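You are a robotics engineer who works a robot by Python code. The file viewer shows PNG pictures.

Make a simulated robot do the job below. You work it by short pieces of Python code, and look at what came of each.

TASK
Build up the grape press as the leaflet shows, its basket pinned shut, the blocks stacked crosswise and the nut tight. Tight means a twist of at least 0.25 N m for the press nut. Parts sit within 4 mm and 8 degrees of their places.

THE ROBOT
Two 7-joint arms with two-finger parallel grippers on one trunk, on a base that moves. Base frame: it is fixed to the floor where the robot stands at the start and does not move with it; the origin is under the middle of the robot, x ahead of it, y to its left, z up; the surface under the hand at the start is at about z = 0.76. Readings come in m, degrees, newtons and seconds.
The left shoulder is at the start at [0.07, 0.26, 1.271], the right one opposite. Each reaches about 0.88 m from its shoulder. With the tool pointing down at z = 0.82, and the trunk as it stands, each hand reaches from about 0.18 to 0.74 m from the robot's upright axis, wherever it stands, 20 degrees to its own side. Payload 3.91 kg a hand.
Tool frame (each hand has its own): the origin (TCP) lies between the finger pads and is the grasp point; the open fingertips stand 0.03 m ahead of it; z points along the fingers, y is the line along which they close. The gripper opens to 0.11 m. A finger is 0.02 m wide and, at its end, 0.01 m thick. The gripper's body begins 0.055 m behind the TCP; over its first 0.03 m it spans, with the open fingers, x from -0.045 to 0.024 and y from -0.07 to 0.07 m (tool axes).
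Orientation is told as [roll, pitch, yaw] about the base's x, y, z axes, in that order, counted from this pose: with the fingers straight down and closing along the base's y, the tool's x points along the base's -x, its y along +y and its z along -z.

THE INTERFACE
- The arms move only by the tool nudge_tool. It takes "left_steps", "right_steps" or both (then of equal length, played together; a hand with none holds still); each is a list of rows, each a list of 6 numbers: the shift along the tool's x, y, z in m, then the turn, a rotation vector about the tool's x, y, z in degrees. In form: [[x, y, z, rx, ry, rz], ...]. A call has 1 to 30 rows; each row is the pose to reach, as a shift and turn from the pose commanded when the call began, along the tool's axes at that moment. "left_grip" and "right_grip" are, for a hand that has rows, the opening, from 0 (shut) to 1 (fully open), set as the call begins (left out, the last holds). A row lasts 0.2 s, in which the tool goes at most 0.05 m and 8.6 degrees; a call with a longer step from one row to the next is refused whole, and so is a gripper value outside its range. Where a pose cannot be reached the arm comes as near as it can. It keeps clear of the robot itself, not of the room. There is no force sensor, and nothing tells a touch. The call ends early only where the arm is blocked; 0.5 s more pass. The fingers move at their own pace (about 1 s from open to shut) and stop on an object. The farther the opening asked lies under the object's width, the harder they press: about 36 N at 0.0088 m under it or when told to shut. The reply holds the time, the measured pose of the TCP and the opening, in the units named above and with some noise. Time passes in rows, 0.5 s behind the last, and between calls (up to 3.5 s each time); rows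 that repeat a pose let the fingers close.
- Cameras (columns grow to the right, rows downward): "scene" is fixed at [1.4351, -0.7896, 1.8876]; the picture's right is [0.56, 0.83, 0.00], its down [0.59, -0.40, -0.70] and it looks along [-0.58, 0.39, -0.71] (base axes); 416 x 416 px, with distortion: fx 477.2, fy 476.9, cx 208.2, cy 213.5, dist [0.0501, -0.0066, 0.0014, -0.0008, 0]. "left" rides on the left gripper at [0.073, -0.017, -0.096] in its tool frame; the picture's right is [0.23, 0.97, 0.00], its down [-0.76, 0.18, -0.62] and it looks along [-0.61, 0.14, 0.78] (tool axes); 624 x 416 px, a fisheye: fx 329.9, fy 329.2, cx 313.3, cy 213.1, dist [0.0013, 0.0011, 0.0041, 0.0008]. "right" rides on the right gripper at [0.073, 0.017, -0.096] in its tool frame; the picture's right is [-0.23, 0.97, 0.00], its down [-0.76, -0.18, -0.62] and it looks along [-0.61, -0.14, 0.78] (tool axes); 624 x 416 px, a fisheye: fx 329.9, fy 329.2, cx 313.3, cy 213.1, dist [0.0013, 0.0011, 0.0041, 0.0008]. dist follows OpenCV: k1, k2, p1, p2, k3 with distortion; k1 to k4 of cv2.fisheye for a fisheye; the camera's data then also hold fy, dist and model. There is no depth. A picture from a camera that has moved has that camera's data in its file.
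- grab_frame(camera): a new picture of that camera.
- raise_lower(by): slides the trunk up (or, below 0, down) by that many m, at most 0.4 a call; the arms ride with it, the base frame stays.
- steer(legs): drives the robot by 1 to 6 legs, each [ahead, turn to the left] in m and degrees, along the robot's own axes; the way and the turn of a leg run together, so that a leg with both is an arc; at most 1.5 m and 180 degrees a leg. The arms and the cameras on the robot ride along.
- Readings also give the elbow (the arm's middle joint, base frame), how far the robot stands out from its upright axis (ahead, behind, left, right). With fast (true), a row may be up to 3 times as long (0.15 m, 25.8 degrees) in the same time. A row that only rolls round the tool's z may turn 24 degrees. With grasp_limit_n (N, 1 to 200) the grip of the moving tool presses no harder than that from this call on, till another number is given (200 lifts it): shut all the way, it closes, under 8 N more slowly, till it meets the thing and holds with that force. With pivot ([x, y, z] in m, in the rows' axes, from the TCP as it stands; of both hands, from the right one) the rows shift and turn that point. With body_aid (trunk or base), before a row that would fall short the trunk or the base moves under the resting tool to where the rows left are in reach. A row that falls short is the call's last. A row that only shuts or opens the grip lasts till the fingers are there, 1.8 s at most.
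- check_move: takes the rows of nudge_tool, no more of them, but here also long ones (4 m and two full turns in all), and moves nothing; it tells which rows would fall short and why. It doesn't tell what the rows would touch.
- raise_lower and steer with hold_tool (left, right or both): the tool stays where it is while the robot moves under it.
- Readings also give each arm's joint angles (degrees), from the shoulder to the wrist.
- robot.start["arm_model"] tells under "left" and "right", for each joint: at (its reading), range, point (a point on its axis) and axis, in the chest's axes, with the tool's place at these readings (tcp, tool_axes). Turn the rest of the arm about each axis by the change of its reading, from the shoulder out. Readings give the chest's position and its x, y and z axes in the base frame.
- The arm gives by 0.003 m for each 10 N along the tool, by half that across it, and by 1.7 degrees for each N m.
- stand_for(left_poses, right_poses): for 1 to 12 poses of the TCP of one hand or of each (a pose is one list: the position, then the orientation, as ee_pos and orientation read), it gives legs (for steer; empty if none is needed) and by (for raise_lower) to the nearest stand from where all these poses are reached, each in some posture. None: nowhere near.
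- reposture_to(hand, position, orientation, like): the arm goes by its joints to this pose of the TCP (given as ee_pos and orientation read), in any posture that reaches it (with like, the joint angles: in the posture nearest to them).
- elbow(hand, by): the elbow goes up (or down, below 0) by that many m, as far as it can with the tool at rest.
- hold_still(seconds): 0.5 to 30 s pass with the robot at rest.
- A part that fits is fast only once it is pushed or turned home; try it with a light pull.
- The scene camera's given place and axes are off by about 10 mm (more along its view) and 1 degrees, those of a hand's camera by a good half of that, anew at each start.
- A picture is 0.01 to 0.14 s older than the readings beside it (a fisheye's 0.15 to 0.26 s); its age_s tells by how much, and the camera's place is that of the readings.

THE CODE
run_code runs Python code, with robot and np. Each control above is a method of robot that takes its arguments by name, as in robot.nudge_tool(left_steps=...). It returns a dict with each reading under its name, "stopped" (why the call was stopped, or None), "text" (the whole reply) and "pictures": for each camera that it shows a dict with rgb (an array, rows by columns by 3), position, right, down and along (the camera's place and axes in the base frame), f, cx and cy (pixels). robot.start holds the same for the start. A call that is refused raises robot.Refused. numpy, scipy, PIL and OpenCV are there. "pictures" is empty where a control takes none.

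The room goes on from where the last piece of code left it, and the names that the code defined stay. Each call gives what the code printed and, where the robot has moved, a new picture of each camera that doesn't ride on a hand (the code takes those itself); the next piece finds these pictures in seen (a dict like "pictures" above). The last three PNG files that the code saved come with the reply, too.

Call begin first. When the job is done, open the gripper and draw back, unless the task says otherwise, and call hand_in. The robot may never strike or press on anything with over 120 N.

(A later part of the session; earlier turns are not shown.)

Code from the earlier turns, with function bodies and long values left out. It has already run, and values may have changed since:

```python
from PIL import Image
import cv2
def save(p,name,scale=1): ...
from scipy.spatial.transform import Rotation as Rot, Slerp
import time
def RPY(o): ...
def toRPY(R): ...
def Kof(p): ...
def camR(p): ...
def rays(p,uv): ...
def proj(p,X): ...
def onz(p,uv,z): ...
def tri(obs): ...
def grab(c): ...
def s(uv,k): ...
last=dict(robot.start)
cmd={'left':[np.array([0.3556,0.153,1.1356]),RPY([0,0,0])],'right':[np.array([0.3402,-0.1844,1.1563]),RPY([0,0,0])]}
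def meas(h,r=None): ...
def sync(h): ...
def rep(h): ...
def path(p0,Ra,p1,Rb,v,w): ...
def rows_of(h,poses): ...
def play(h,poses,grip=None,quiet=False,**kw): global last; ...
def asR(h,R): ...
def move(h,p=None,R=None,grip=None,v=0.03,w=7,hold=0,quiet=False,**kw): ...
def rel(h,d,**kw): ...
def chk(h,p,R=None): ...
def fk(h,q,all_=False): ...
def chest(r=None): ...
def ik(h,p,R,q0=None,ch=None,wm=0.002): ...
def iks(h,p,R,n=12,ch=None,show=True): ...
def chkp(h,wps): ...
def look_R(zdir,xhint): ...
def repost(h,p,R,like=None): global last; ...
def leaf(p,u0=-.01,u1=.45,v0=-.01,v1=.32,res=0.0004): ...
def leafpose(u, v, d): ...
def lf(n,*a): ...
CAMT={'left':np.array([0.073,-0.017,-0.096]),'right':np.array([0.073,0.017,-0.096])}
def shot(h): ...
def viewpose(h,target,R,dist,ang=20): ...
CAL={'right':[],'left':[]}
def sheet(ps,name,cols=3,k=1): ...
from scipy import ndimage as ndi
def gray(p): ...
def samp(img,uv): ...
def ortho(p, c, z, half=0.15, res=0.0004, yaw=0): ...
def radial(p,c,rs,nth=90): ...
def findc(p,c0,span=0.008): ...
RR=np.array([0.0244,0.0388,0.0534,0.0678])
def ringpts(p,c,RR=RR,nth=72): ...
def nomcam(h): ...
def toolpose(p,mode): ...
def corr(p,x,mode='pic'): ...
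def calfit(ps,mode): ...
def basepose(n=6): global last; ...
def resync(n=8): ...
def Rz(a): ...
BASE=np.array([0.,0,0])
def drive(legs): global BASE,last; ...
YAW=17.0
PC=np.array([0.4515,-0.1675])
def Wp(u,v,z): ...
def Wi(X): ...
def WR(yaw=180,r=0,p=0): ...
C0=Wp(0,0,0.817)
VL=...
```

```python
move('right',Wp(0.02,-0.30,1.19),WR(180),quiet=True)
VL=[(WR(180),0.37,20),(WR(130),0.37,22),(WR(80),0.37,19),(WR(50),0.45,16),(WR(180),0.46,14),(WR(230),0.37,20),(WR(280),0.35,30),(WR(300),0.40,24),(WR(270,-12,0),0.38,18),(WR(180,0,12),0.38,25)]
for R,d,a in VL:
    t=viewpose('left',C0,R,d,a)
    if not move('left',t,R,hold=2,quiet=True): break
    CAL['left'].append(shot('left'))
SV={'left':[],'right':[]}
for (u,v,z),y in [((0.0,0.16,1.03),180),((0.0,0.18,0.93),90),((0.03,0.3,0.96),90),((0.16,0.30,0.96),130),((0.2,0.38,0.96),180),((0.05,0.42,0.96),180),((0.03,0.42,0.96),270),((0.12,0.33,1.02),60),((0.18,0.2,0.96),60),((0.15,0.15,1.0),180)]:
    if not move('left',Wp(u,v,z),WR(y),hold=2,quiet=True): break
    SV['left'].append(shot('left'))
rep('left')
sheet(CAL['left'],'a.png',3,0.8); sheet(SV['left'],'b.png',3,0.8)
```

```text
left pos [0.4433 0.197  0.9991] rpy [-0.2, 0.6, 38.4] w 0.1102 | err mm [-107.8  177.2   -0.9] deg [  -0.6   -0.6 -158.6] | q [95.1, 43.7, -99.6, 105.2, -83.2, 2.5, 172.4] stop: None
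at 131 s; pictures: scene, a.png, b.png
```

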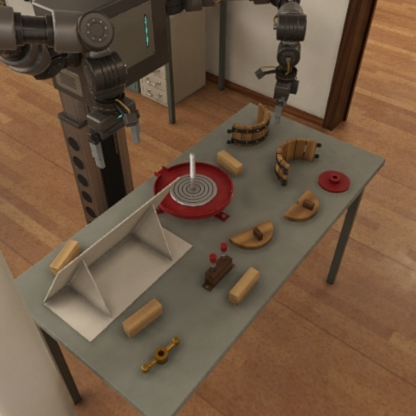

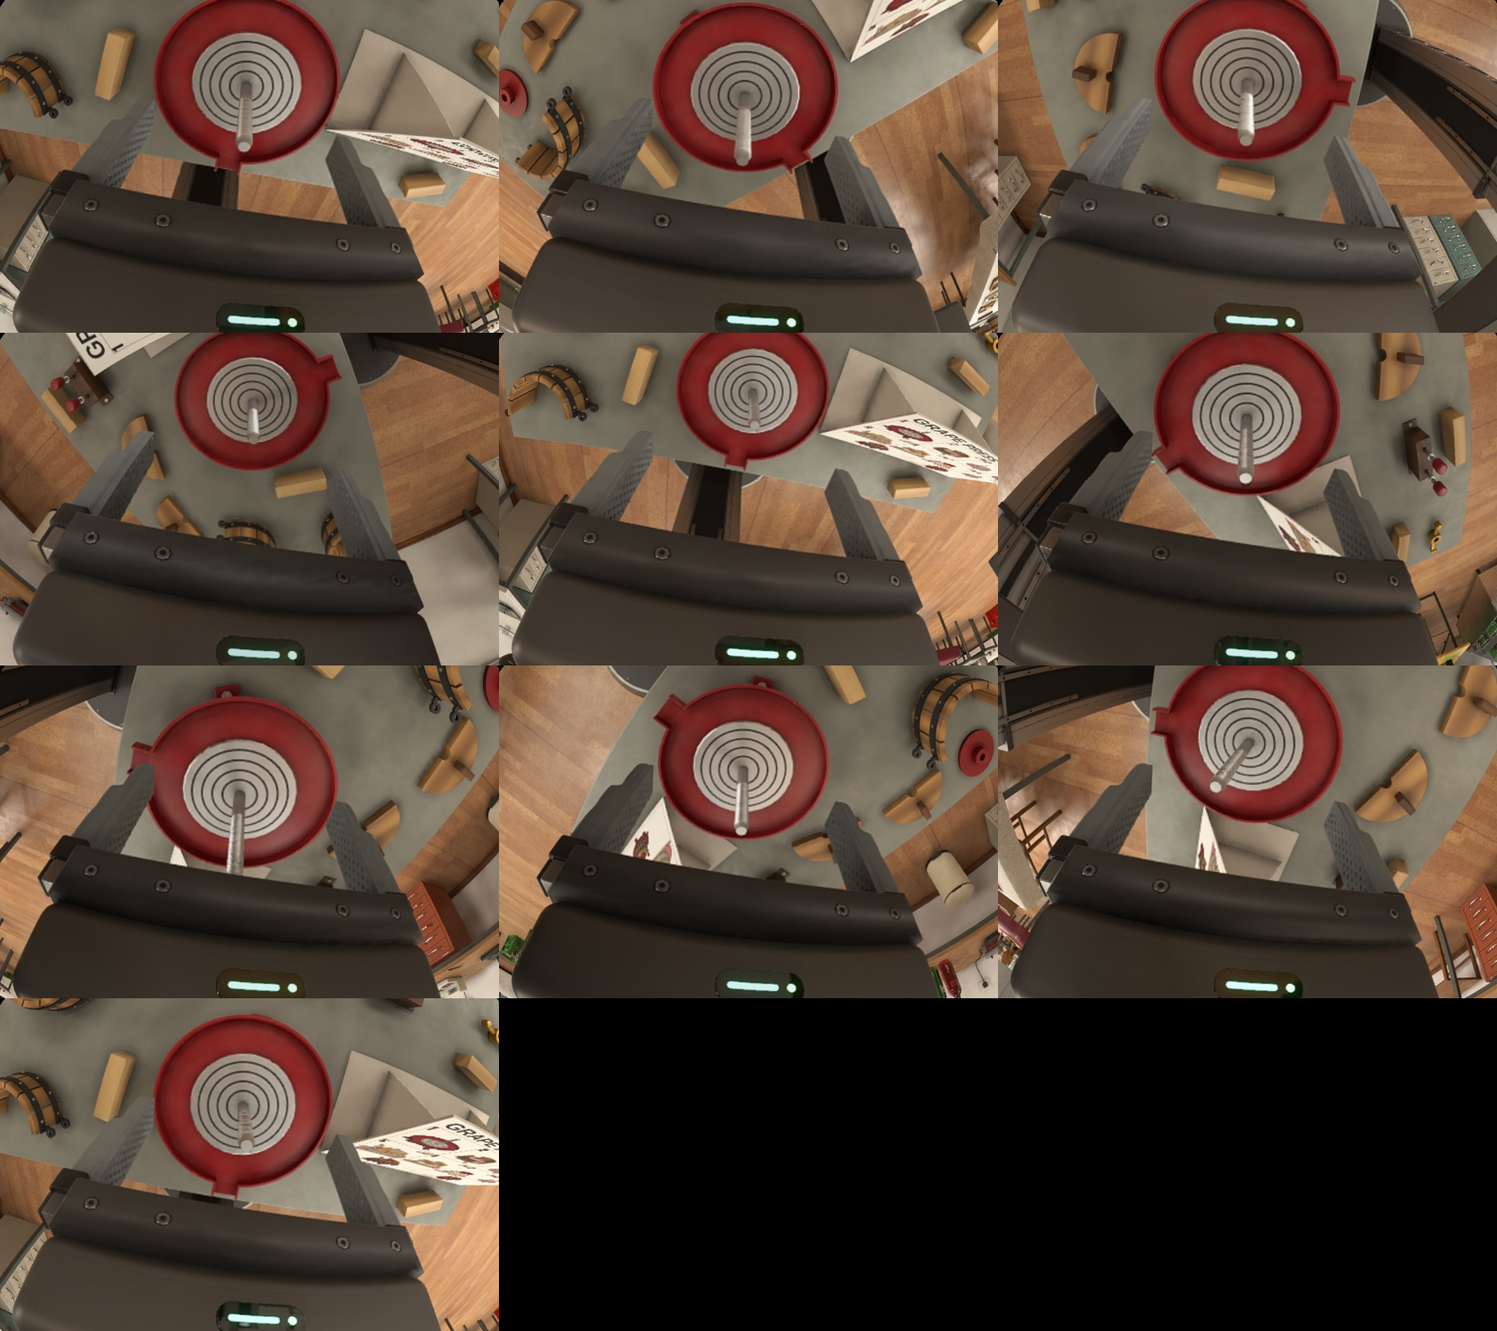

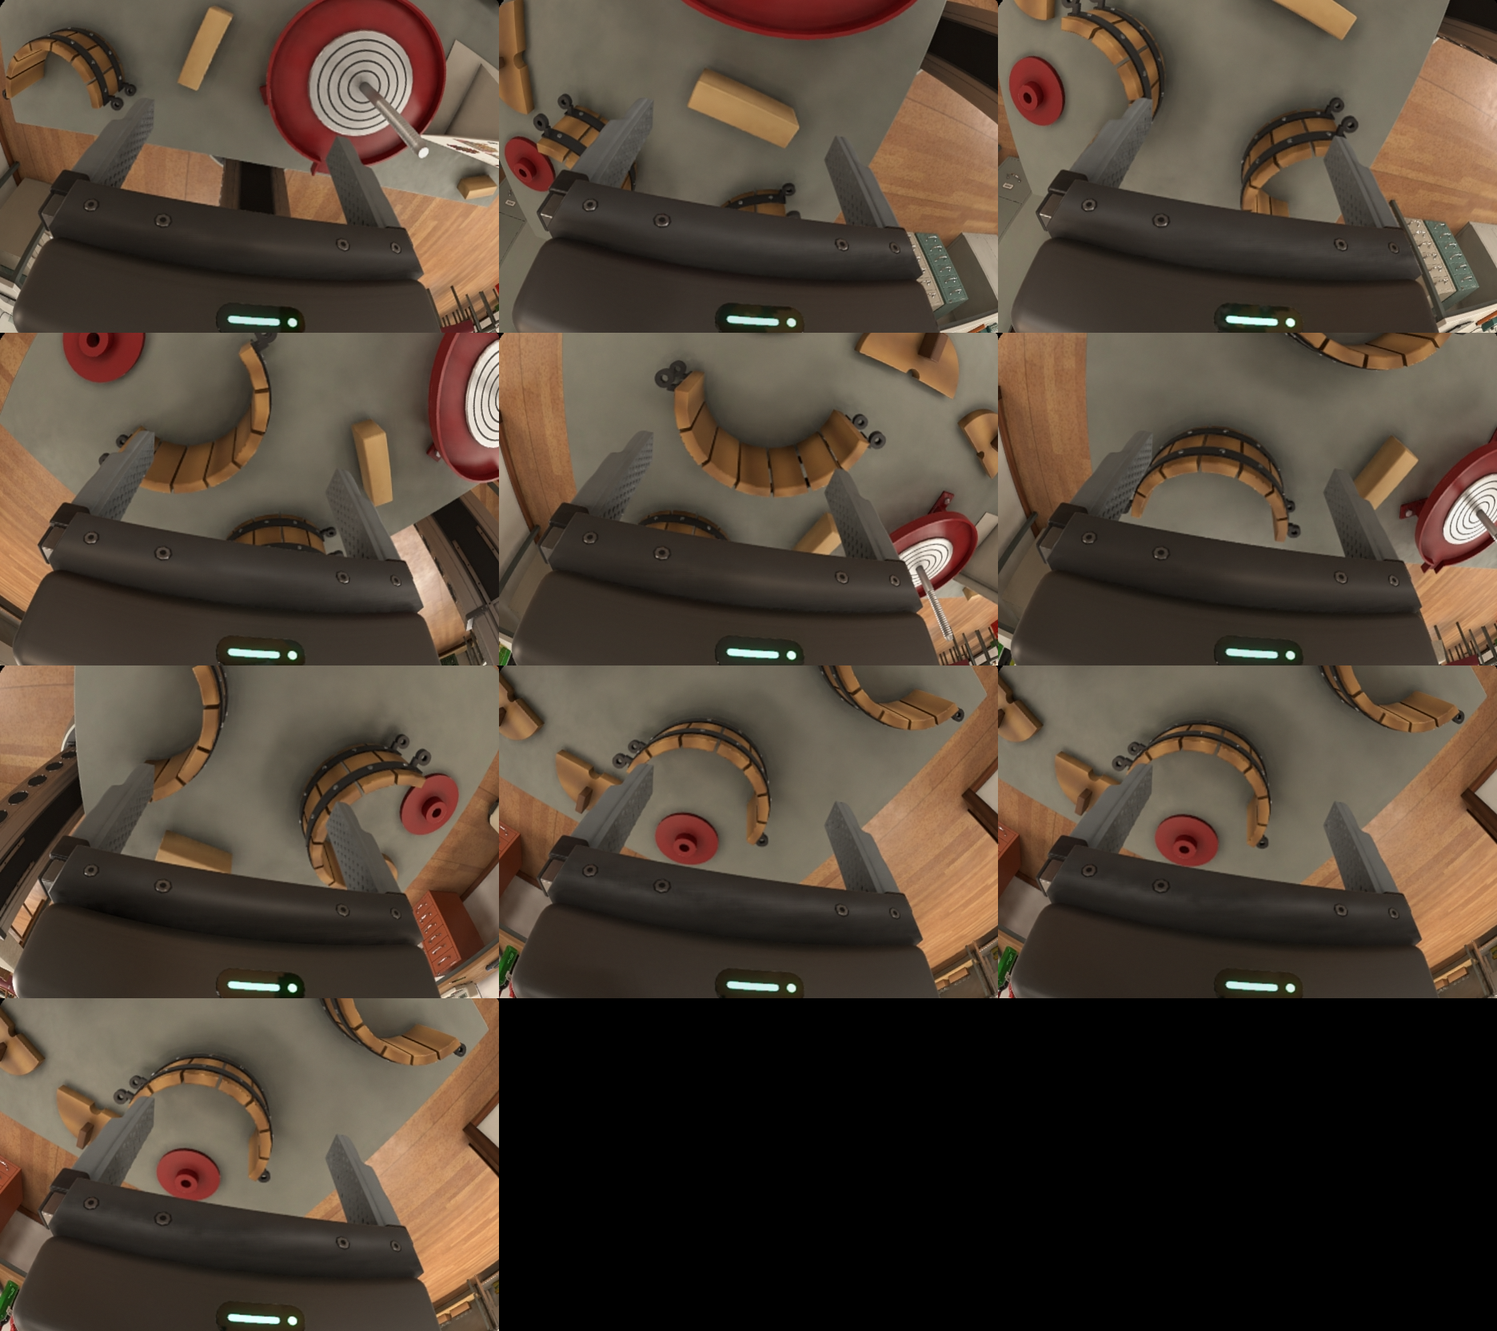

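```python
print(last['text']); print([k for k in last])
SV['left']=SV['left'][:7]
class Short(Exception): pass
ERR={'left':[],'right':[]}
def play(h,poses,grip=None,quiet=False,check=True,tol=0.008,**kw):
    global last
    if check:
        idx=sorted(set(np.linspace(0,len(poses)-1,min(len(poses),30)).round().astype(int)))
        r=robot.check_move(**{h+'_steps':rows_of(h,[poses[i] for i in idx])})
        if 'every row is in reach' not in r['text']: raise Short(r['text'])
    for i in range(0,len(poses),30):
        ch=poses[i:i+30]
        a={h+'_steps':rows_of(h,ch)}
        if grip is not None and i==0: a[h+'_grip']=float(grip)
        last=robot.nudge_tool(**a,**kw)
        cmd[h]=[ch[-1][0].copy(),ch[-1][1].copy()]
        p,R=meas(h); e=p-cmd[h][0]; er=Rot.from_matrix(R@cmd[h][1].T).as_rotvec(degrees=True)
        if last['stopped'] or np.linalg.norm(e)>tol or np.linalg.norm(er)>4:
            print('STOPPED/SHORT',last['text']); rep(h); raise Short(str(last['stopped']))
        ERR[h].append(np.r_[e*1000,er])
    if not quiet: rep(h)
    return True
def rep(h):
    p,R=meas(h)
    print(h,'W',Wi(p),'w',last[h+'_gripper_width'],'| err(W) mm',np.round((p-cmd[h][0])@Rz(YAW)*1000,1),'deg',np.round(Rot.from_matrix(R@cmd[h][1].T).as_rotvec(degrees=True)@Rz(YAW),1),'| q',last[h+'_joint angles'],last['stopped'] or '')
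def lyaw(R):
    x=Rz(-BASE[2])@R[:,0]; return np.degrees(np.arctan2(-x[1],-x[0]))%360
def move(h,p=None,R=None,grip=None,v=0.03,w=7,hold=0,quiet=False,**kw):
    p=cmd[h][0] if p is None else np.array(p,float); R=asR(h,R); p0,Ra=cmd[h]
    dy=lyaw(R)-lyaw(Ra)
    if R[2,2]<-0.8 and Ra[2,2]<-0.8 and abs(dy)>150:
        pm=(p0+p)/2; Rm=Rz(dy/2)@Ra
        ps=path(p0,Ra,pm,Rm,v,w)+path(pm,Rm,p,R,v,w)
    else: ps=path(p0,Ra,p,R,v,w)
    ps+=[ps[-1]]*hold
    return play(h,ps,grip,quiet,**kw)
sync('left')
move('left',cmd['left'][0]+np.array([0,0,0.08]),WR(300))
move('left',Wp(0.1,0.25,1.08),WR(180))
repost('left',Wp(0.1,0.25,1.06),WR(180),last['left_joint angles'])
```

```text
t: 130.6
left_ee_pos: [0.4433, 0.197, 0.9991]
left_orientation: [-0.2, 0.6, 38.4]
left_gripper_width: 0.1102
left_joint angles: [95.1, 43.7, -99.6, 105.2, -83.2, 2.5, 172.4]
left_elbow: [0.2555, 0.3339, 1.2905]
left hand out of reach, approached as far as the arm can: row 1 (row 1: joint 5, 7 at its end (1 is at the shoulder); short by 0.004 m and 6.0 degrees)
right_ee_pos: [0.558, -0.4493, 1.1909]
right_orientation: [-0.2, 0.1, -162.9]
right_gripper_width: 0.11
right_joint angles: [144.6, 45.6, -129.7, 124.2, -72.3, 31.0, -19.3]
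right_elbow: [0.4466, -0.6663, 1.4894]
left joints allow a turn about the tool's z of: [350.0, 0.0]
trunk travel left (down, up): [-0.783, 0.157]
robot x, y, heading: [0.055, -0.2499, 17.3]
stands out: [0.558, 0.284, 0.572, 0.594]
chest position: [0.0565, -0.2502, 1.2726]
chest axes: [[0.9546, 0.2979, -0.0002], [-0.2979, 0.9546, -0.0001], [0.0002, 0.0002, 1.0]]
['stopped', 'text', 't', 'left_ee_pos', 'left_orientation', 'left_gripper_width', 'left_joint angles', 'left_elbow', 'left hand out of reach, approached as far as the arm can', 'right_ee_pos', 'right_orientation', 'right_gripper_width', 'right_joint angles', 'right_elbow', "left joints allow a turn about the tool's z of", 'trunk travel left (down, up)', 'robot x, y, heading', 'stands out', 'chest position', 'chest axes', 'pictures']
Traceback (most recent call last):
  File "code24", line 39, in <module>
    move('left',cmd['left'][0]+np.array([0,0,0.08]),WR(300))
    ~~~~^^^^^^^^^^^^^^^^^^^^^^^^^^^^^^^^^^^^^^^^^^^^^^^^^^^^
  File "code24", line 37, in move
    return play(h,ps,grip,quiet,**kw)
  File "code24", line 11, in play
    if 'every row is in reach' not in r['text']: raise Short(r['text'])
                                                 ^^^^^^^^^^^^^^^^^^^^^^
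Short: left hand would fall short: row 1, 2, 3, 4, 5, 6, 7, 8, 9, 10, 11, 12, 13, 14, 15, 16, 17, 18, 19, 20 (row 1: joint 5, 7 at its end (1 is at the shoulder); short by 0.002 m and 7.0 degrees; another posture of the arm reaches the last pose; with body_aid the robot looks for a place from which the rows are in reach)
at 131 s; pictures: scene
```

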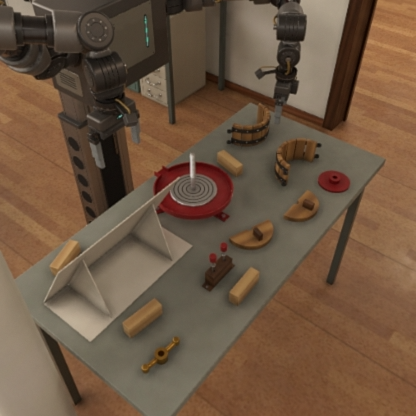

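```python
play('left',path(cmd['left'][0],cmd['left'][1],cmd['left'][0]+np.array([0,0,0.08]),WR(300),0.03,7))
move('left',Wp(0.1,0.25,1.08),WR(180))
repost('left',Wp(0.1,0.25,1.06),WR(180),last['left_joint angles'])
ERR['left']=[]
SV2=[]
for (u,v,z),y in [((0.12,0.33,1.02),100),((0.12,0.33,1.02),60),((0.18,0.22,0.98),60),((0.2,0.22,0.98),150),((0.18,0.3,1.0),240),((0.15,0.15,1.0),180)]:
    move('left',Wp(u,v,z),WR(y),hold=2); SV2.append(shot('left'))
print(np.mean(ERR['left'],0))
```

```text
left W [0.0983 0.3502 1.0795] w 0.1102 | err(W) mm [-0.5 -0.8  0.4] deg [ 0.2 -0.1  0.2] | q [118.3, 40.2, -121.0, 109.5, -71.9, 15.9, 95.8] 
left W [0.101  0.2505 1.0812] w 0.1102 | err(W) mm [1.  0.5 1.2] deg [ 0.4 -0.2  0.1] | q [120.9, 25.0, -124.9, 110.1, -61.6, 19.0, -9.0] 
left W [0.1009 0.2507 1.0607] w 0.1102 | err(W) mm [0.9 0.7 0.7] deg [ 0.4 -0.1  0.3] | q [117.6, 25.6, -123.8, 110.1, -62.3, 16.1, -9.0] 
left W [0.1197 0.3288 1.0201] w 0.1102 | err(W) mm [-0.3 -1.2  0.1] deg [ 0.2 -0.1  0.1] | q [112.9, 34.3, -127.1, 104.3, -62.8, 12.5, -103.4] 
left W [0.1202 0.3289 1.0197] w 0.1102 | err(W) mm [ 0.2 -1.1 -0.3] deg [ 0.1 -0.2 -0.2] | q [112.3, 34.8, -126.0, 104.1, -63.6, 12.2, -144.1] 
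left W [0.1819 0.2213 0.9778] w 0.1102 | err(W) mm [ 1.9  1.3 -2.2] deg [-0.  -0.1  0.1] | q [103.2, 16.4, -123.3, 84.4, -61.7, 15.3, -142.2] 
left W [0.201  0.2207 0.9804] w 0.1102 | err(W) mm [1.  0.7 0.4] deg [ 0.2 -0.1 -0. ] | q [97.4, 16.5, -113.1, 76.1, -71.3, 11.7, -60.3] 
left W [0.1808 0.2991 0.9985] w 0.1102 | err(W) mm [ 0.8 -0.9 -1.5] deg [-0.1  0.   0.1] | q [100.9, 28.0, -113.9, 85.0, -72.1, 11.2, 26.4] 
left W [0.1519 0.1504 1.    ] w 0.1102 | err(W) mm [1.9 0.4 0. ] deg [-0.1 -0.1 -0.2] | q [102.8, 11.1, -115.9, 88.7, -66.7, 13.0, -13.1] 
[ 0.9311  0.1291 -0.5833  0.0674 -0.0643 -0.0167]
at 154 s; pictures: scene
```

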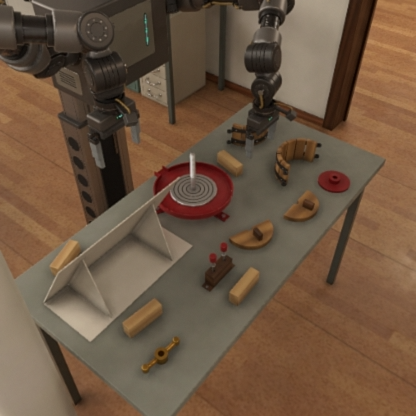

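```python
move('left',Wp(0.05,0.36,1.1),WR(180),quiet=True)
move('right',Wp(0.03,-0.1,1.17),WR(180),quiet=True)
repost('right',Wp(0.03,-0.05,1.15),WR(180),last['right_joint angles']); ERR['right']=[]
CR2=[]
for R,d,a in [(WR(180),0.37,20),(WR(90),0.36,26),(WR(50),0.37,22),(WR(270),0.36,26),(WR(310),0.45,20),(WR(200,0,-10),0.40,32)]:
    move('right',viewpose('right',C0,R,d,a),R,hold=2,quiet=True); CR2.append(shot('right'))
SR=[]
for (u,v,z),y in [((0.15,-0.02,1.05),180),((0.22,-0.05,0.98),180),((0.22,-0.08,0.98),270),((0.2,-0.02,0.96),320),((0.2,-0.05,1.0),90),((0.26,-0.12,1.12),180),((0.26,-0.3,1.15),180),((0.24,-0.38,1.15),260)]:
    try: move('right',Wp(u,v,z),WR(y),hold=2); SR.append(shot('right'))
    except Short as e: print(e)
print(np.mean(ERR['right'],0))
sheet(SR,'b.png',3,0.8)
```

```text
right W [ 0.0304 -0.0487  1.1498] w 0.11 | err(W) mm [ 0.4  1.3 -0.2] deg [0.  0.  0.1] | q [127.4, 12.1, -112.4, 117.4, -60.8, 26.2, 15.1] 
Traceback (most recent call last):
  File "code26", line 7, in <module>
    move('right',viewpose('right',C0,R,d,a),R,hold=2,quiet=True); CR2.append(shot('right'))
    ~~~~^^^^^^^^^^^^^^^^^^^^^^^^^^^^^^^^^^^^^^^^^^^^^^^^^^^^^^^^
  File "code24", line 37, in move
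    return play(h,ps,grip,quiet,**kw)
  File "code24", line 11, in play
    if 'every row is in reach' not in r['text']: raise Short(r['text'])
                                                 ^^^^^^^^^^^^^^^^^^^^^^
Short: right hand would fall short: row 24, 25, 26, 27, 28, 29, 30 (row 24: joint 5, 7 at its end (1 is at the shoulder); short by 0.002 m and 152.0 degrees; another posture of the arm reaches the last pose; with body_aid the robot looks for a place from which the rows are in reach)
at 167 s; pictures: scene
```

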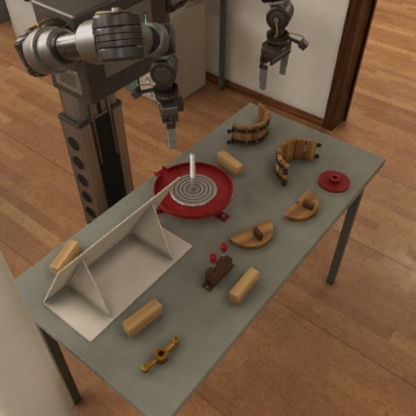

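```python
def rows_of(h,poses):
    p0,Ra=cmd[h]; out=[]; prev=np.zeros(3)
    for p,R in poses:
        rv=Rot.from_matrix(Ra.T@R).as_rotvec(degrees=True); n=np.linalg.norm(rv)
        if n>1e-6:
            alt=rv*(1-360/n)
            if np.linalg.norm(alt-prev)<np.linalg.norm(rv-prev): rv=alt
        prev=rv; out.append([float(x) for x in np.r_[Ra.T@(p-p0),rv]])
    return out
for R,d,a in [(WR(270),0.36,26),(WR(310),0.45,20),(WR(200,0,-10),0.40,32)]:
    move('right',viewpose('right',C0,R,d,a),R,hold=2,quiet=True); CR2.append(shot('right'))
SR=[]
for (u,v,z),y in [((0.15,-0.02,1.05),180),((0.22,-0.05,0.98),180),((0.22,-0.08,0.98),270),((0.2,-0.02,0.96),320),((0.2,-0.05,1.0),90),((0.24,-0.1,1.12),180),((0.24,-0.3,1.15),180),((0.22,-0.38,1.15),260)]:
    try: move('right',Wp(u,v,z),WR(y),hold=2); SR.append(shot('right'))
    except Short as e: print(e)
print(np.mean(ERR['right'],0))
sheet(SR,'b.png',3,0.8)
```

```text
right W [ 0.1502 -0.0187  1.0504] w 0.11 | err(W) mm [0.2 1.3 0.4] deg [0.2 0.1 0.1] | q [107.9, 4.3, -113.6, 85.0, -69.2, 19.8, -9.1] 
right W [ 0.2196 -0.0501  0.9813] w 0.11 | err(W) mm [-0.4 -0.1  1.3] deg [0.2 0.2 0.1] | q [99.7, 0.7, -122.6, 63.7, -64.3, 22.9, -24.4] 
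right W [ 0.2213 -0.0801  0.9791] w 0.11 | err(W) mm [ 1.3 -0.1 -0.9] deg [0.2 0.1 0.1] | q [101.6, 3.9, -127.4, 68.2, -59.2, 23.9, -112.7] 
right W [ 0.2006 -0.0199  0.9611] w 0.11 | err(W) mm [0.6 0.1 1.1] deg [-0.1  0.1  0.2] | q [101.7, -3.9, -132.1, 69.0, -52.7, 25.3, -152.8] 
right W [ 0.2007 -0.0486  1.0009] w 0.11 | err(W) mm [0.7 1.4 0.9] deg [ 0.1 -0.1 -0.1] | q [99.7, 4.4, -114.0, 70.2, -71.2, 16.8, 67.0] 
right W [ 0.2407 -0.1021  1.1192] w 0.11 | err(W) mm [ 0.7 -2.1 -0.8] deg [0.1 0.2 0.2] | q [115.8, 3.2, -130.5, 64.2, -65.3, 39.8, -29.4] 
right W [ 0.2397 -0.3008  1.1505] w 0.11 | err(W) mm [-0.3 -0.8  0.5] deg [ 0.1  0.1 -0. ] | q [120.7, 21.4, -137.9, 65.2, -69.6, 40.4, -50.7] 
right W [ 0.2201 -0.3813  1.1494] w 0.11 | err(W) mm [ 0.1 -1.3 -0.6] deg [ 0.1 -0.  -0.1] | q [123.7, 28.6, -144.0, 67.5, -67.5, 40.5, -136.8] 
[ 0.1431 -0.2175  0.505   0.0245  0.0122  0.038 ]
at 204 s; pictures: scene, b.png
```

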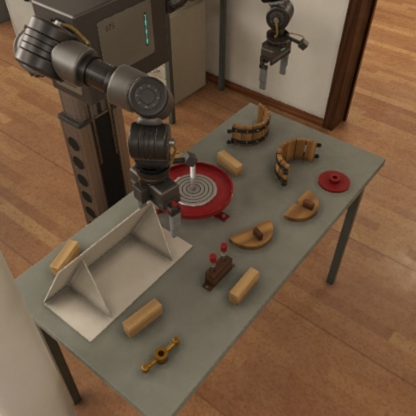

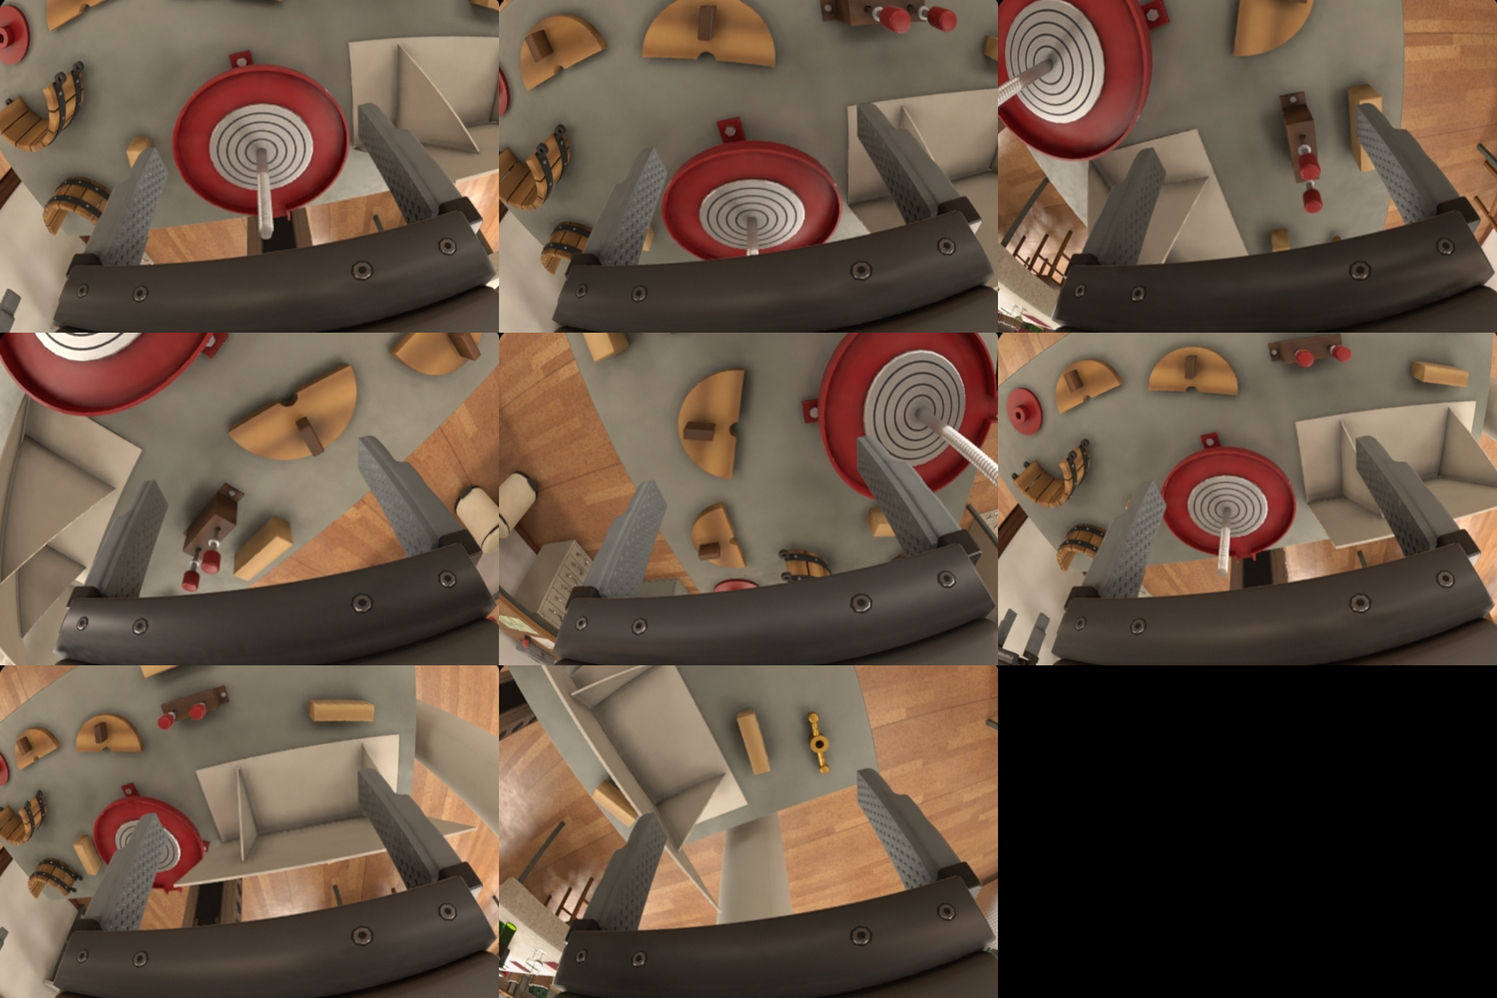

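```python
ALL=[]
for g,ps in enumerate([CAL['right'],CAL['left']+SV['left'],SV2,CR2+SR]):
    for p in ps: p['g']=g; ALL.append(p)
MASK={}
for h,poly in dict(left=[(0,832),(0,760),(90,620),(85,520),(150,415),(270,290),(345,235),(398,240),(395,330),(320,460),(850,545),(805,400),(835,330),(880,335),(945,415),(1005,560),(1070,690),(1125,832)],right=[(120,832),(160,670),(180,625),(280,460),(360,360),(400,360),(430,430),(370,645),(700,625),(1000,550),(885,340),(885,250),(945,250),(1035,320),(1160,480),(1215,540),(1248,660),(1248,832)]).items():
    m=np.full((832,1248),255,np.uint8); cv2.fillPoly(m,[np.array(poly)],0); MASK[h]=cv2.erode(m,np.ones((21,21),np.uint8))
sift=cv2.SIFT_create(contrastThreshold=0.015,edgeThreshold=8)
for p in ALL:
    g=cv2.resize(cv2.cvtColor(p['rgb'],cv2.COLOR_RGB2GRAY),None,fx=2,fy=2,interpolation=cv2.INTER_CUBIC)
    kp,de=sift.detectAndCompute(g,MASK[p['h']])
    keep=[i for i,k in enumerate(kp) if k.size<16]
    p['kp']=s([kp[i].pt for i in keep],2)-0.125; de=de[keep]; p['de']=np.sqrt(de/de.sum(1,keepdims=True))
print([len(p['kp']) for p in ALL])
XC={'left':np.zeros(6),'right':np.zeros(6)}
def matchall(cams,thr):
    par={}
    def fnd(a):
        while par.setdefault(a,a)!=a: a=par[a]
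        return a
    D=[rays(c,c['kp']) for c in cams]; n=0
    for i in range(len(cams)):
        for j in range(i):
            S=cams[i]['de']@cams[j]['de'].T; b=cams[i]['position']-cams[j]['position']
            if np.linalg.norm(b)<0.02: continue
            N=np.cross(D[i],b); N/=np.linalg.norm(N,axis=1)[:,None]
            ep=np.abs(N@D[j].T)
            d=np.sqrt(np.maximum(2-2*S,0)); d[ep>3*thr]=9
            o=np.argsort(d,1)[:,:2]; a=np.arange(len(d))
            ok=(d[a,o[:,0]]<0.72*np.minimum(d[a,o[:,1]],0.6))&(d.argmin(0)[o[:,0]]==a)&(ep[a,o[:,0]]<thr)
            for k in np.where(ok)[0]:
                par[fnd((i,int(k)))]=fnd((j,int(o[k,0]))); n+=1
    T={}
    for a in list(par): T.setdefault(fnd(a),[]).append(a)
    return [t for t in T.values() if len(t)>=3 and len({a[0] for a in t})==len(t)]
cams=[corr(p,XC[p['h']],'cmd') for p in ALL]
T=matchall(cams,0.025); print(len(T),sum(map(len,T)))
for p in CAL['left']+CR2:
    q=corr(p,XC[p['h']],'cmd'); c=findc(q,np.array([0.4515,-0.1675,0.81]),0.009); p['rp']=ringpts(q,c); print(len(p['rp']),c,end=' ')
```

```text
[696, 610, 671, 1219, 730, 805, 681, 715, 619, 772, 688, 1212, 1176, 1461, 728, 1447, 1015, 965, 996, 1291, 1119, 956, 738, 1212, 706, 870, 848, 984, 1021, 830, 802, 1159, 1081, 801, 706, 711, 1057, 630, 828, 778, 485, 378, 575, 296, 678, 635, 523, 709]
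1525 6573
110 [ 0.4475 -0.1625  0.81  ] 115 [ 0.4505 -0.1625  0.81  ] 100 [ 0.4545 -0.1635  0.81  ] 104 [ 0.4565 -0.1665  0.81  ] 72 [ 0.4485 -0.1625  0.81  ] 88 [ 0.4485 -0.1665  0.81  ] 85 [ 0.4495 -0.1695  0.81  ] 56 [ 0.4505 -0.1725  0.81  ] 102 [ 0.4475 -0.1705  0.81  ] 92 [ 0.4505 -0.1635  0.81  ] 262 [ 0.4495 -0.1705  0.81  ] 263 [ 0.4485 -0.1605  0.81  ] 260 [ 0.4525 -0.1615  0.81  ] 260 [ 0.4535 -0.1705  0.81  ] 250 [ 0.4535 -0.1695  0.81  ] 248 [ 0.4455 -0.1725  0.81  ]
at 204 s; pictures: none, as the robot has not moved
```

```python
def ringpts(p,c,RR=RR,nth=72):
    out=[]
    for k,r in enumerate(RR):
        r_=r+np.arange(-0.006,0.00601,0.0001)
        I,uv=radial(p,c,r_,nth); I=ndi.gaussian_filter1d(I,5,axis=1)
        for j in range(nth):
            i=I[j].argmin(); b=min(I[j,:30].mean(),I[j,-30:].mean())
            if 30<i<90 and b-I[j,i]>0.2*b and abs(I[j,:30].mean()-I[j,-30:].mean())<20 and b>80:
                out.append((k,*uv[j,i]))
    return np.array(out)
for p in CAL['left']:
    q=corr(p,XC[p['h']],'cmd'); c=findc(q,np.array([0.4515,-0.1675,0.81]),0.009); p['rp']=ringpts(q,c); print(len(p['rp']),end=' ')
def camrays(p,uv):
    q=dict(p); q['right'],q['down'],q['along']=np.eye(3); return rays(q,uv)
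NV=len(ALL); HI=np.array([p['h']=='right' for p in ALL]).astype(int); GI=np.array([p['g'] for p in ALL])
TP=np.array([p['cmd'][0] for p in ALL]); TR=np.array([p['cmd'][1] for p in ALL])
NC=np.array([nomcam('left'),nomcam('right')]); NT=np.array([CAMT['left'],CAMT['right']]); O=np.r_[PC,0.9]
rv_=np.concatenate([np.full(len(p['rp']),i) for i,p in enumerate(ALL) if 'rp' in p]); rk=np.concatenate([p['rp'][:,0] for p in ALL if 'rp' in p]).astype(int); rd=np.concatenate([camrays(p,p['rp'][:,1:]) for p in ALL if 'rp' in p])
def setup(T):
    global ov,ot,od,NTk
    ov=np.array([a[0] for t in T for a in t]); ot=np.array([i for i,t in enumerate(T) for a in t]); NTk=len(T)
    od=np.array([camrays(ALL[a[0]],ALL[a[0]]['kp'][a[1]])[0] for t in T for a in t])
def unpack(x):
    xc=x[:12].reshape(2,6); xg=np.vstack([x[12:30].reshape(3,6),np.zeros(6)]); xv=x[37:].reshape(NV,6)
    G=Rot.from_rotvec(xg[:,3:]).as_matrix()[GI]
    Rt=Rot.from_rotvec(xv[:,3:]).as_matrix()@G@TR
    t=O+np.einsum('nij,nj->ni',G,TP-O)+xg[GI,:3]+xv[:,:3]
    Rc=Rt@(NC@Rot.from_rotvec(xc[:,3:]).as_matrix())[HI]
    C=t+np.einsum('nij,nj->ni',Rt,(NT+xc[:,:3])[HI])
    return C,Rc
def featres(C,Rc):
    d=np.einsum('nij,nj->ni',Rc[ov],od); M=np.eye(3)-d[:,:,None]*d[:,None,:]; w=np.ones(len(d)); Cv=C[ov]
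    for it in range(2):
        Mw=M*w[:,None,None]
        A=np.stack([np.bincount(ot,Mw.reshape(-1,9)[:,k],NTk) for k in range(9)],1).reshape(-1,3,3)
        bb=np.einsum('nij,nj->ni',Mw,Cv); b=np.stack([np.bincount(ot,bb[:,k],NTk) for k in range(3)],1)
        X=np.linalg.solve(A+1e-9*np.eye(3),b[...,None])[...,0]; v=X[ot]-Cv; L=np.linalg.norm(v,axis=1); w=1/np.maximum(L,0.05)**2
    e=np.einsum('nji,nj->ni',Rc[ov],v/L[:,None])-od
    return e*330,X,L
def resid(x):
    C,Rc=unpack(x); e,X,L=featres(C,Rc)
    d=np.einsum('nij,nj->ni',Rc[rv_],rd); t=(x[32]-C[rv_,2])/d[:,2]; P=C[rv_]+d*t[:,None]
    er=(np.linalg.norm(P[:,:2]-x[30:32],axis=1)-x[33:37][rk])/t*330
    xv=x[37:].reshape(NV,6)
    pri=np.r_[(x[:12].reshape(2,6)/[.005,.005,.005,.012,.012,.012]).ravel(),(x[12:30].reshape(3,6)/[.0015,.0015,.001,.001,.001,.003]).ravel(),(xv/[.0005,.0005,.0005,.0015,.0015,.0015]).ravel()]
    return e,er,pri
def solve(x,iters=4):
    for it in range(iters):
        e,er,pri=resid(x)
        we=1/0.4/np.sqrt(1+(np.linalg.norm(e,axis=1)/0.6)**2); wr=1/0.6/np.sqrt(1+(er/0.5)**2)
        F=lambda r:np.r_[(r[0]*we[:,None]).ravel(),r[1]*wr,r[2]]
        f0=F((e,er,pri)); J=np.empty((len(f0),len(x)))
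        for k in range(len(x)):
            y=x.copy(); y[k]+=1e-6; J[:,k]=(F(resid(y))-f0)/1e-6
        Hh=J.T@J; x=x-np.linalg.solve(Hh,J.T@f0)
        print(it,np.median(np.linalg.norm(e,axis=1)).round(3),np.median(abs(er)).round(3),(pri[30:]**2).mean().round(2))
    sd=np.sqrt(np.diag(np.linalg.inv(Hh)))
    for i,h in enumerate(['left','right']): print(h,x[6*i:6*i+3]*1000,np.degrees(x[6*i+3:6*i+6]),'sd',sd[6*i:6*i+3]*1000,np.degrees(sd[6*i+3:6*i+6]))
    print('groups',x[12:30].reshape(3,6)*[1000,1000,1000,57.3,57.3,57.3]); print('ring',x[30:37],sd[30:33])
    return x
def prune(T,x,thr):
    setup(T); e,X,L=featres(*unpack(x)); en=np.linalg.norm(e,axis=1); mx=np.zeros(NTk); np.maximum.at(mx,ot,en); Lm=np.zeros(NTk); np.maximum.at(Lm,ot,L)
    T2=[t for t,m,l,z in zip(T,mx,Lm,X[:,2]) if m<thr and l<4 and z>-0.2]; setup(T2); print('tracks',len(T2)); return T2
xb=np.zeros(37+6*NV); xb[30:37]=[0.4515,-0.1675,0.817,*RR]
t0=time.time(); T1=prune(T,xb,9); xb=solve(xb,3); print(time.time()-t0)
```

```text
161 167 160 177 139 140 139 104 152 149 tracks 1100
0 1.587 1.444 0.0
1 0.464 0.145 0.83
2 0.261 0.061 1.3
left [  3.7371   3.0402 -10.1001] [-0.1644 -0.1089  0.3708] sd [0.1655 0.1595 1.0856] [0.0223 0.035  0.0418]
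right [-0.0558 -3.0084  4.2637] [-0.0993  0.1175  0.269 ] sd [0.1712 0.181  0.9978] [0.0204 0.0396 0.0489]
groups [[ 0.5772  0.9099 -0.5693 -0.0245 -0.0032 -0.0253]
 [ 0.5873 -0.4582 -0.3226 -0.0026  0.0976  0.0229]
 [ 1.096   0.066   0.7358  0.0716 -0.0136  0.0983]]
ring [ 0.452  -0.1669  0.8184  0.0234  0.0374  0.0514  0.0653] [0.0002 0.0002 0.001 ]
12.962652921676636
at 204 s; pictures: none, as the robot has not moved
```

```python
def cams_of(x):
    C,Rc=unpack(x); out=[]
    for p,c,R in zip(ALL,C,Rc):
        q=dict(p); q['position']=c; q['right'],q['down'],q['along']=R.T; out.append(q)
    return out
xb=solve(xb,2)
cams=cams_of(xb); T=matchall(cams,0.004); T1=prune(T,xb,1.5); xb=solve(xb,4)
xv=xb[37:].reshape(NV,6)
print(xv.std(0)*[1000,1000,1000,57.3,57.3,57.3])
cams=cams_of(xb)
e,X,L=featres(*unpack(xb))
zt=X[:,2]; print(np.histogram(zt,np.arange(0.75,0.775,0.002)))
print(np.histogram(zt,np.arange(-0.04,0.04,0.005)))
for i,p in enumerate(ALL): print(i,p['h'],Wi(p['cmd'][0]).round(2),round(lyaw(p['cmd'][1])),np.round(xv[i,:3]@Rz(YAW)*1000,1),np.round(xv[i,3:]@Rz(YAW)*57.3,2))
```

```text
0 0.238 0.053 1.45
1 0.235 0.052 1.49
left [  3.8172   3.1008 -10.3645] [-0.1674 -0.1175  0.3807] sd [0.1647 0.1591 1.0835] [0.0222 0.0348 0.0415]
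right [-0.0074 -3.004   4.228 ] [-0.1026  0.1145  0.2764] sd [0.1701 0.1806 0.9958] [0.0204 0.0395 0.0487]
groups [[ 0.5636  0.8871 -0.5465 -0.0237 -0.004  -0.0282]
 [ 0.5791 -0.4779 -0.3481  0.0001  0.0956  0.0261]
 [ 1.1864 -0.0334  0.8197  0.0743 -0.0137  0.1012]]
ring [ 0.452  -0.1669  0.8184  0.0234  0.0374  0.0514  0.0653] [0.0002 0.0002 0.001 ]
tracks 1119
0 0.221 0.052 1.5
1 0.214 0.052 1.53
2 0.213 0.052 1.54
3 0.214 0.052 1.55
left [  3.9501   3.0831 -10.6665] [-0.1766 -0.1181  0.368 ] sd [0.1551 0.1528 1.0725] [0.0217 0.033  0.0388]
right [ 0.1069 -2.8746  3.8648] [-0.1099  0.1039  0.29  ] sd [0.1621 0.1775 0.9852] [0.02   0.0389 0.0478]
groups [[ 0.5461  0.9013 -0.6422 -0.0215 -0.0093 -0.0187]
 [ 0.5956 -0.5372 -0.4088 -0.0043  0.0874  0.0054]
 [ 1.1935 -0.0771  1.0312  0.0754 -0.0179  0.084 ]]
ring [ 0.452  -0.1669  0.8186  0.0234  0.0374  0.0514  0.0654] [0.0002 0.0002 0.001 ]
[0.5834 0.5875 0.5569 0.1146 0.1111 0.1174]
(array([ 1,  2,  0,  1,  1,  5,  8,  7,  8, 12, 11, 10]), array([0.75 , 0.752, 0.754, 0.756, 0.758, 0.76 , 0.762, 0.764, 0.766, 0.768, 0.77 , 0.772, 0.774]))
(array([  1,   6,   4,   9,  22,  33,  57, 171, 139,  40,  16,  11,   5,   7,   5]), array([-0.04 , -0.035, -0.03 , -0.025, -0.02 , -0.015, -0.01 , -0.005, -0.   ,  0.005,  0.01 ,  0.015,  0.02 ,  0.025,  0.03 ,  0.035]))
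0 right [ 0.04 -0.03  1.06] 163 [ 0.1 -0.2  0.4] [0.   0.02 0.03]
1 right [ 0.01 -0.06  1.06] 113 [-0.8  0.3  0.1] [-0.18  0.02  0.  ]
2 right [-0.03 -0.03  1.06] 63 [-0.3  0.5  0.4] [-0.12 -0.15 -0.03]
3 right [-0.08 -0.11  1.11] 63 [-1.3  0.6 -0.9] [-0.07 -0.11  0.1 ]
4 right [ 0.03 -0.03  1.15] 163 [0.9 1.1 0.6] [-0.01  0.29  0.15]
5 right [0.05 0.02 1.06] 213 [-0.2 -0.8 -0.2] [-0.07  0.15  0.05]
6 right [0.02 0.06 1.06] 263 [-0.3 -0.1  0.1] [ 0.   -0.14  0.22]
7 right [-0.01  0.05  1.06] 293 [ 0.  -0.7 -0.6] [ 0.18 -0.22  0.15]
8 right [ 0.01 -0.02  1.07] 253 [ 0.  -0.9 -0.3] [ 0.2   0.05 -0.26]
9 right [-0.02 -0.01  1.08] 163 [ 0.9 -0.  -0.4] [ 0.13 -0.   -0.21]
10 right [0.05 0.03 1.07] 163 [1.  0.2 0.6] [-0.08  0.12 -0.09]
11 left [0.05 0.01 1.07] 180 [ 0.8 -1.8 -0.9] [0.04 0.1  0.02]
12 left [ 0.05 -0.04  1.06] 130 [ 0.7 -0.5 -0.2] [ 0.14 -0.03  0.24]
13 left [ 0.   -0.05  1.07] 80 [-0.9 -0.6  0.7] [ 0.08 -0.19 -0.09]
14 left [-0.02 -0.05  1.15] 50 [ 0.4  0.5 -0.6] [0.06 0.15 0.04]
15 left [0.04 0.02 1.17] 180 [ 0.7  0.7 -0.1] [-0.15  0.15  0.09]
16 left [0.02 0.05 1.07] 230 [-0.4  0.3 -0.5] [-0.13  0.12 -0.11]
17 left [-0.03  0.1   1.02] 280 [ 0.5 -0.3 -0.5] [-0.07  0.01 -0.07]
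18 left [-0.06  0.07  1.09] 300 [0.1 1.  0.8] [0.3  0.01 0.04]
19 left [0.04 0.04 1.08] 270 [-0.5 -0.4 -0.2] [ 0.12  0.08 -0.01]
20 left [0.03 0.01 1.08] 180 [-0.1 -0.2 -0. ] [-0.02 -0.07 -0.08]
21 left [0.   0.16 1.03] 180 [-1.   0.4  1. ] [ 0.14 -0.21 -0.15]
22 left [-0.    0.18  0.93] 90 [ 0.1 -0.1  0.1] [-0.08  0.07  0.04]
23 left [0.03 0.3  0.96] 90 [0.2 1.3 0.2] [-0.12  0.06  0.17]
24 left [0.16 0.3  0.96] 130 [-0.3 -0.3  0.7] [ 0.08  0.06 -0.11]
25 left [0.2  0.38 0.96] 180 [-0.2  0.   0.1] [-0.17 -0.05  0.08]
26 left [0.05 0.42 0.96] 180 [ 0.3  0.1 -0.5] [-0.13 -0.14  0.02]
27 left [0.03 0.42 0.96] 270 [-0.2 -0.3 -0.3] [-0.09  0.02 -0.13]
28 left [0.12 0.33 1.02] 100 [-0.5 -0.4  0. ] [ 0.12 -0.01  0.07]
29 left [0.12 0.33 1.02] 60 [-0.1 -0.3  0.2] [-0.05 -0.14 -0.05]
30 left [0.18 0.22 0.98] 60 [ 1.3 -0.5 -1.3] [ 0.05  0.04 -0.02]
31 left [0.2  0.22 0.98] 150 [-1.   0.3  0.7] [ 0.05 -0.01 -0.05]
32 left [0.18 0.3  1.  ] 240 [-0.2  0.4  0.4] [-0.1   0.16  0.13]
33 left [0.15 0.15 1.  ] 180 [0.6 0.5 0.2] [ 0.03 -0.09 -0.13]
34 right [ 0.05 -0.01  1.07] 180 [-0.3  1.7  1. ] [-0.08 -0.09  0.12]
35 right [-0.01 -0.08  1.04] 90 [ 0.2 -0.5 -1.1] [-0.12 -0.12 -0.08]
36 right [-0.05 -0.04  1.06] 50 [-0.9 -0.7 -0.1] [-0.12 -0.21 -0.14]
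37 right [0.01 0.08 1.04] 270 [ 0.8 -0.4  0.3] [-0.07  0.01 -0.2 ]
38 right [-0.04  0.07  1.14] 310 [0.2 0.1 0.2] [ 0.07 -0.22 -0.  ]
39 right [0.17 0.05 1.03] 200 [-0.3  0.3 -0.4] [-0.1   0.06  0.12]
40 right [ 0.15 -0.02  1.05] 180 [-0.  -0.2  0.4] [0.11 0.   0.03]
41 right [ 0.22 -0.05  0.98] 180 [-0.7 -0.   0.9] [0.06 0.09 0.09]
42 right [ 0.22 -0.08  0.98] 270 [ 0.3  0.  -0. ] [ 0.1  -0.02 -0.05]
43 right [ 0.2  -0.02  0.96] 320 [ 0.1 -0.3  0.1] [-0.08  0.11  0.13]
44 right [ 0.2  -0.05  1.  ] 90 [-0.  -0.1 -0.3] [-0.11  0.01  0.15]
45 right [ 0.24 -0.1   1.12] 180 [ 0.  -0.4 -1. ] [-0.04 -0.   -0.06]
46 right [ 0.24 -0.3   1.15] 180 [0.6 0.4 0.6] [0.01 0.1  0.03]
47 right [ 0.22 -0.38  1.15] 260 [-0.2  0.3 -0.4] [ 0.14  0.   -0.21]
at 204 s; pictures: none, as the robot has not moved
```

```python
XC={'left':xb[:6].copy(),'right':xb[6:12].copy()}
def dev(p,mode):
    t,R=toolpose(p,mode); return np.r_[(t-p['cmd'][0])*1000,Rot.from_matrix(R@p['cmd'][1].T).as_rotvec(degrees=True)]
Dp=np.array([dev(p,'pic') for p in ALL]); Dm=np.array([dev(p,'meas') for p in ALL]); Y=xv*[1000,1000,1000,57.3,57.3,57.3]
for g in range(4):
    print(g,Dp[GI==g].mean(0),Dm[GI==g].mean(0)); Dp[GI==g]-=Dp[GI==g].mean(0); Dm[GI==g]-=Dm[GI==g].mean(0)
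print(Dp.std(0),Dm.std(0),(Dp-Dm).std(0))
for sl in (slice(0,2),slice(2,3),slice(3,6)):
    A=np.c_[Dp[:,sl].ravel(),Dm[:,sl].ravel()]; y=Y[:,sl].ravel(); c=np.linalg.lstsq(A,y,rcond=None)[0]; print(c,y.std(),(y-A@c).std())
def draw(p,lines,k=2,col=(0,255,0),im=None):
    if im is None: im=cv2.resize(p['rgb'],None,fx=k,fy=k,interpolation=cv2.INTER_CUBIC)
    for L in lines:
        L=np.asarray(L,float)
        if len(L)>1 and len(L)<20: L=np.concatenate([np.linspace(a,b,8) for a,b in zip(L[:-1],L[1:])])
        uv=((proj(p,L)+.5)*k-.5)
        if len(L)==1: cv2.circle(im,tuple(np.round(uv[0]*16).astype(int)),3*16,col,1,cv2.LINE_AA,4)
        else: cv2.polylines(im,[np.round(uv*16).astype(np.int32)],False,col,1,cv2.LINE_AA,4)
    return im
ims=[]
for p in (ALL[22],ALL[41]):
    q=corr(p,XC[p['h']],'cmd'); t,R=p['cmd']; Ls=[]
    for sg in (-1,1):
        Ls.append(t+np.array([[.01,sg*.055,-.05],[.01,sg*.055,.03],[-.01,sg*.055,.03],[-.01,sg*.055,-.05]])@R.T)
        Ls.append(t+np.array([[.01,sg*.055,.03],[.01,sg*.065,.03],[.01,sg*.065,-.0]])@R.T)
    ims.append(draw(q,Ls)[200:700,100:1200])
Image.fromarray(np.vstack(ims)).save('a.png')
```

```text
0 [ 0.2281 -0.3847 -0.0686  0.0733 -0.0374 -0.0051] [ 0.1078  0.2522  0.0087  0.0596  0.0075 -0.0385]
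1 [-0.2241 -1.7361 -3.1086  0.0113  0.0674 -0.01  ] [ 0.4679 -0.7638 -2.7175 -0.0133  0.0672 -0.0941]
2 [ 0.0173 -0.5372 -0.4375  0.0051 -0.0825 -0.0396] [ 0.9311  0.1291 -0.5833  0.0674 -0.0643 -0.0167]
3 [-0.0952 -1.5655  0.0042  0.0363  0.0132 -0.0105] [ 0.1795 -0.3209  0.4874  0.0398  0.0264  0.0583]
[0.9971 0.9966 0.9358 0.1203 0.1292 0.1359] [0.6513 0.8535 0.856  0.1191 0.1277 0.1505] [0.8424 0.9696 0.7849 0.085  0.0937 0.0751]
[0.1708 0.2077] 0.5854667063155476 0.5123294545478299
[0.3573 0.0931] 0.5568605067852801 0.3987079664776647
[0.3706 0.197 ] 0.1144291785380097 0.0903288087360557
at 204 s; pictures: a.png
```

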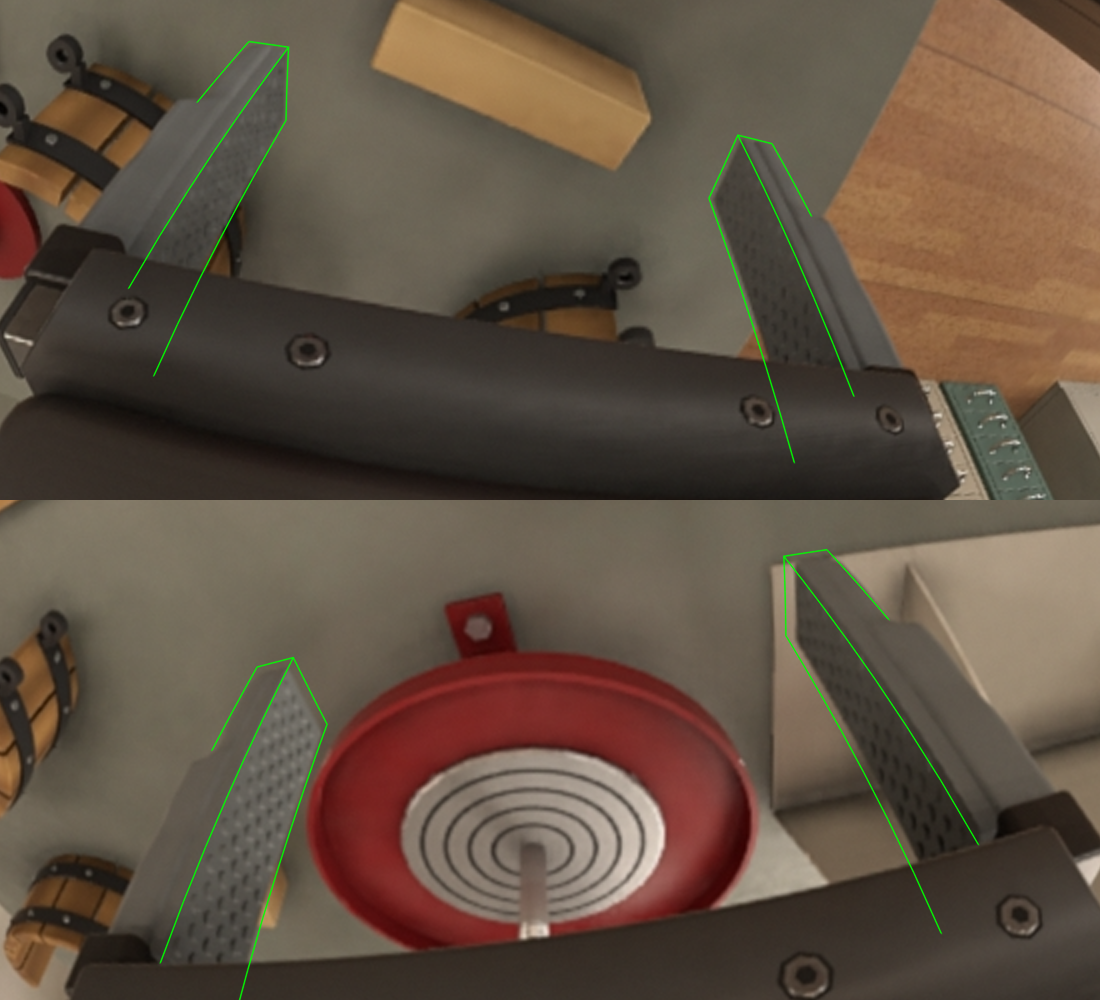

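```python
def crop(im,c,half,k,grid=10):
    im=im['rgb'] if isinstance(im,dict) else im
    x0,y0=int(c[0]-half),int(c[1]-half)
    pad=cv2.copyMakeBorder(im,200,200,200,200,cv2.BORDER_CONSTANT)
    o=cv2.resize(pad[y0+200:y0+200+2*half,x0+200:x0+200+2*half],None,fx=k,fy=k,interpolation=cv2.INTER_CUBIC)
    if grid:
        for g in range(-(-x0//grid)*grid,x0+2*half,grid):
            x=int((g-x0+.5)*k); cv2.line(o,(x,0),(x,8),(255,255,0),1); cv2.putText(o,str(g),(x-12,20),0,0.35,(255,255,0),1)
        for g in range(-(-y0//grid)*grid,y0+2*half,grid):
            y=int((g-y0+.5)*k); cv2.line(o,(0,y),(8,y),(255,255,0),1); cv2.putText(o,str(g),(10,y+4),0,0.35,(255,255,0),1)
    return o
ML=np.median([p['rgb'] for p in ALL if p['h']=='left'],0).astype(np.uint8); MR=np.median([p['rgb'] for p in ALL if p['h']=='right'],0).astype(np.uint8)
def stretch(a,lo=40,hi=150): return np.clip((a.astype(float)-lo)/(hi-lo)*255,0,255).astype(np.uint8)
sheet([crop(stretch(ML),(185,145),35,8),crop(stretch(ML),(425,190),35,8),crop(stretch(MR),(195,205),35,8),crop(stretch(MR),(460,155),35,8)],'a.png',2)
```

```text
at 204 s; pictures: a.png
```

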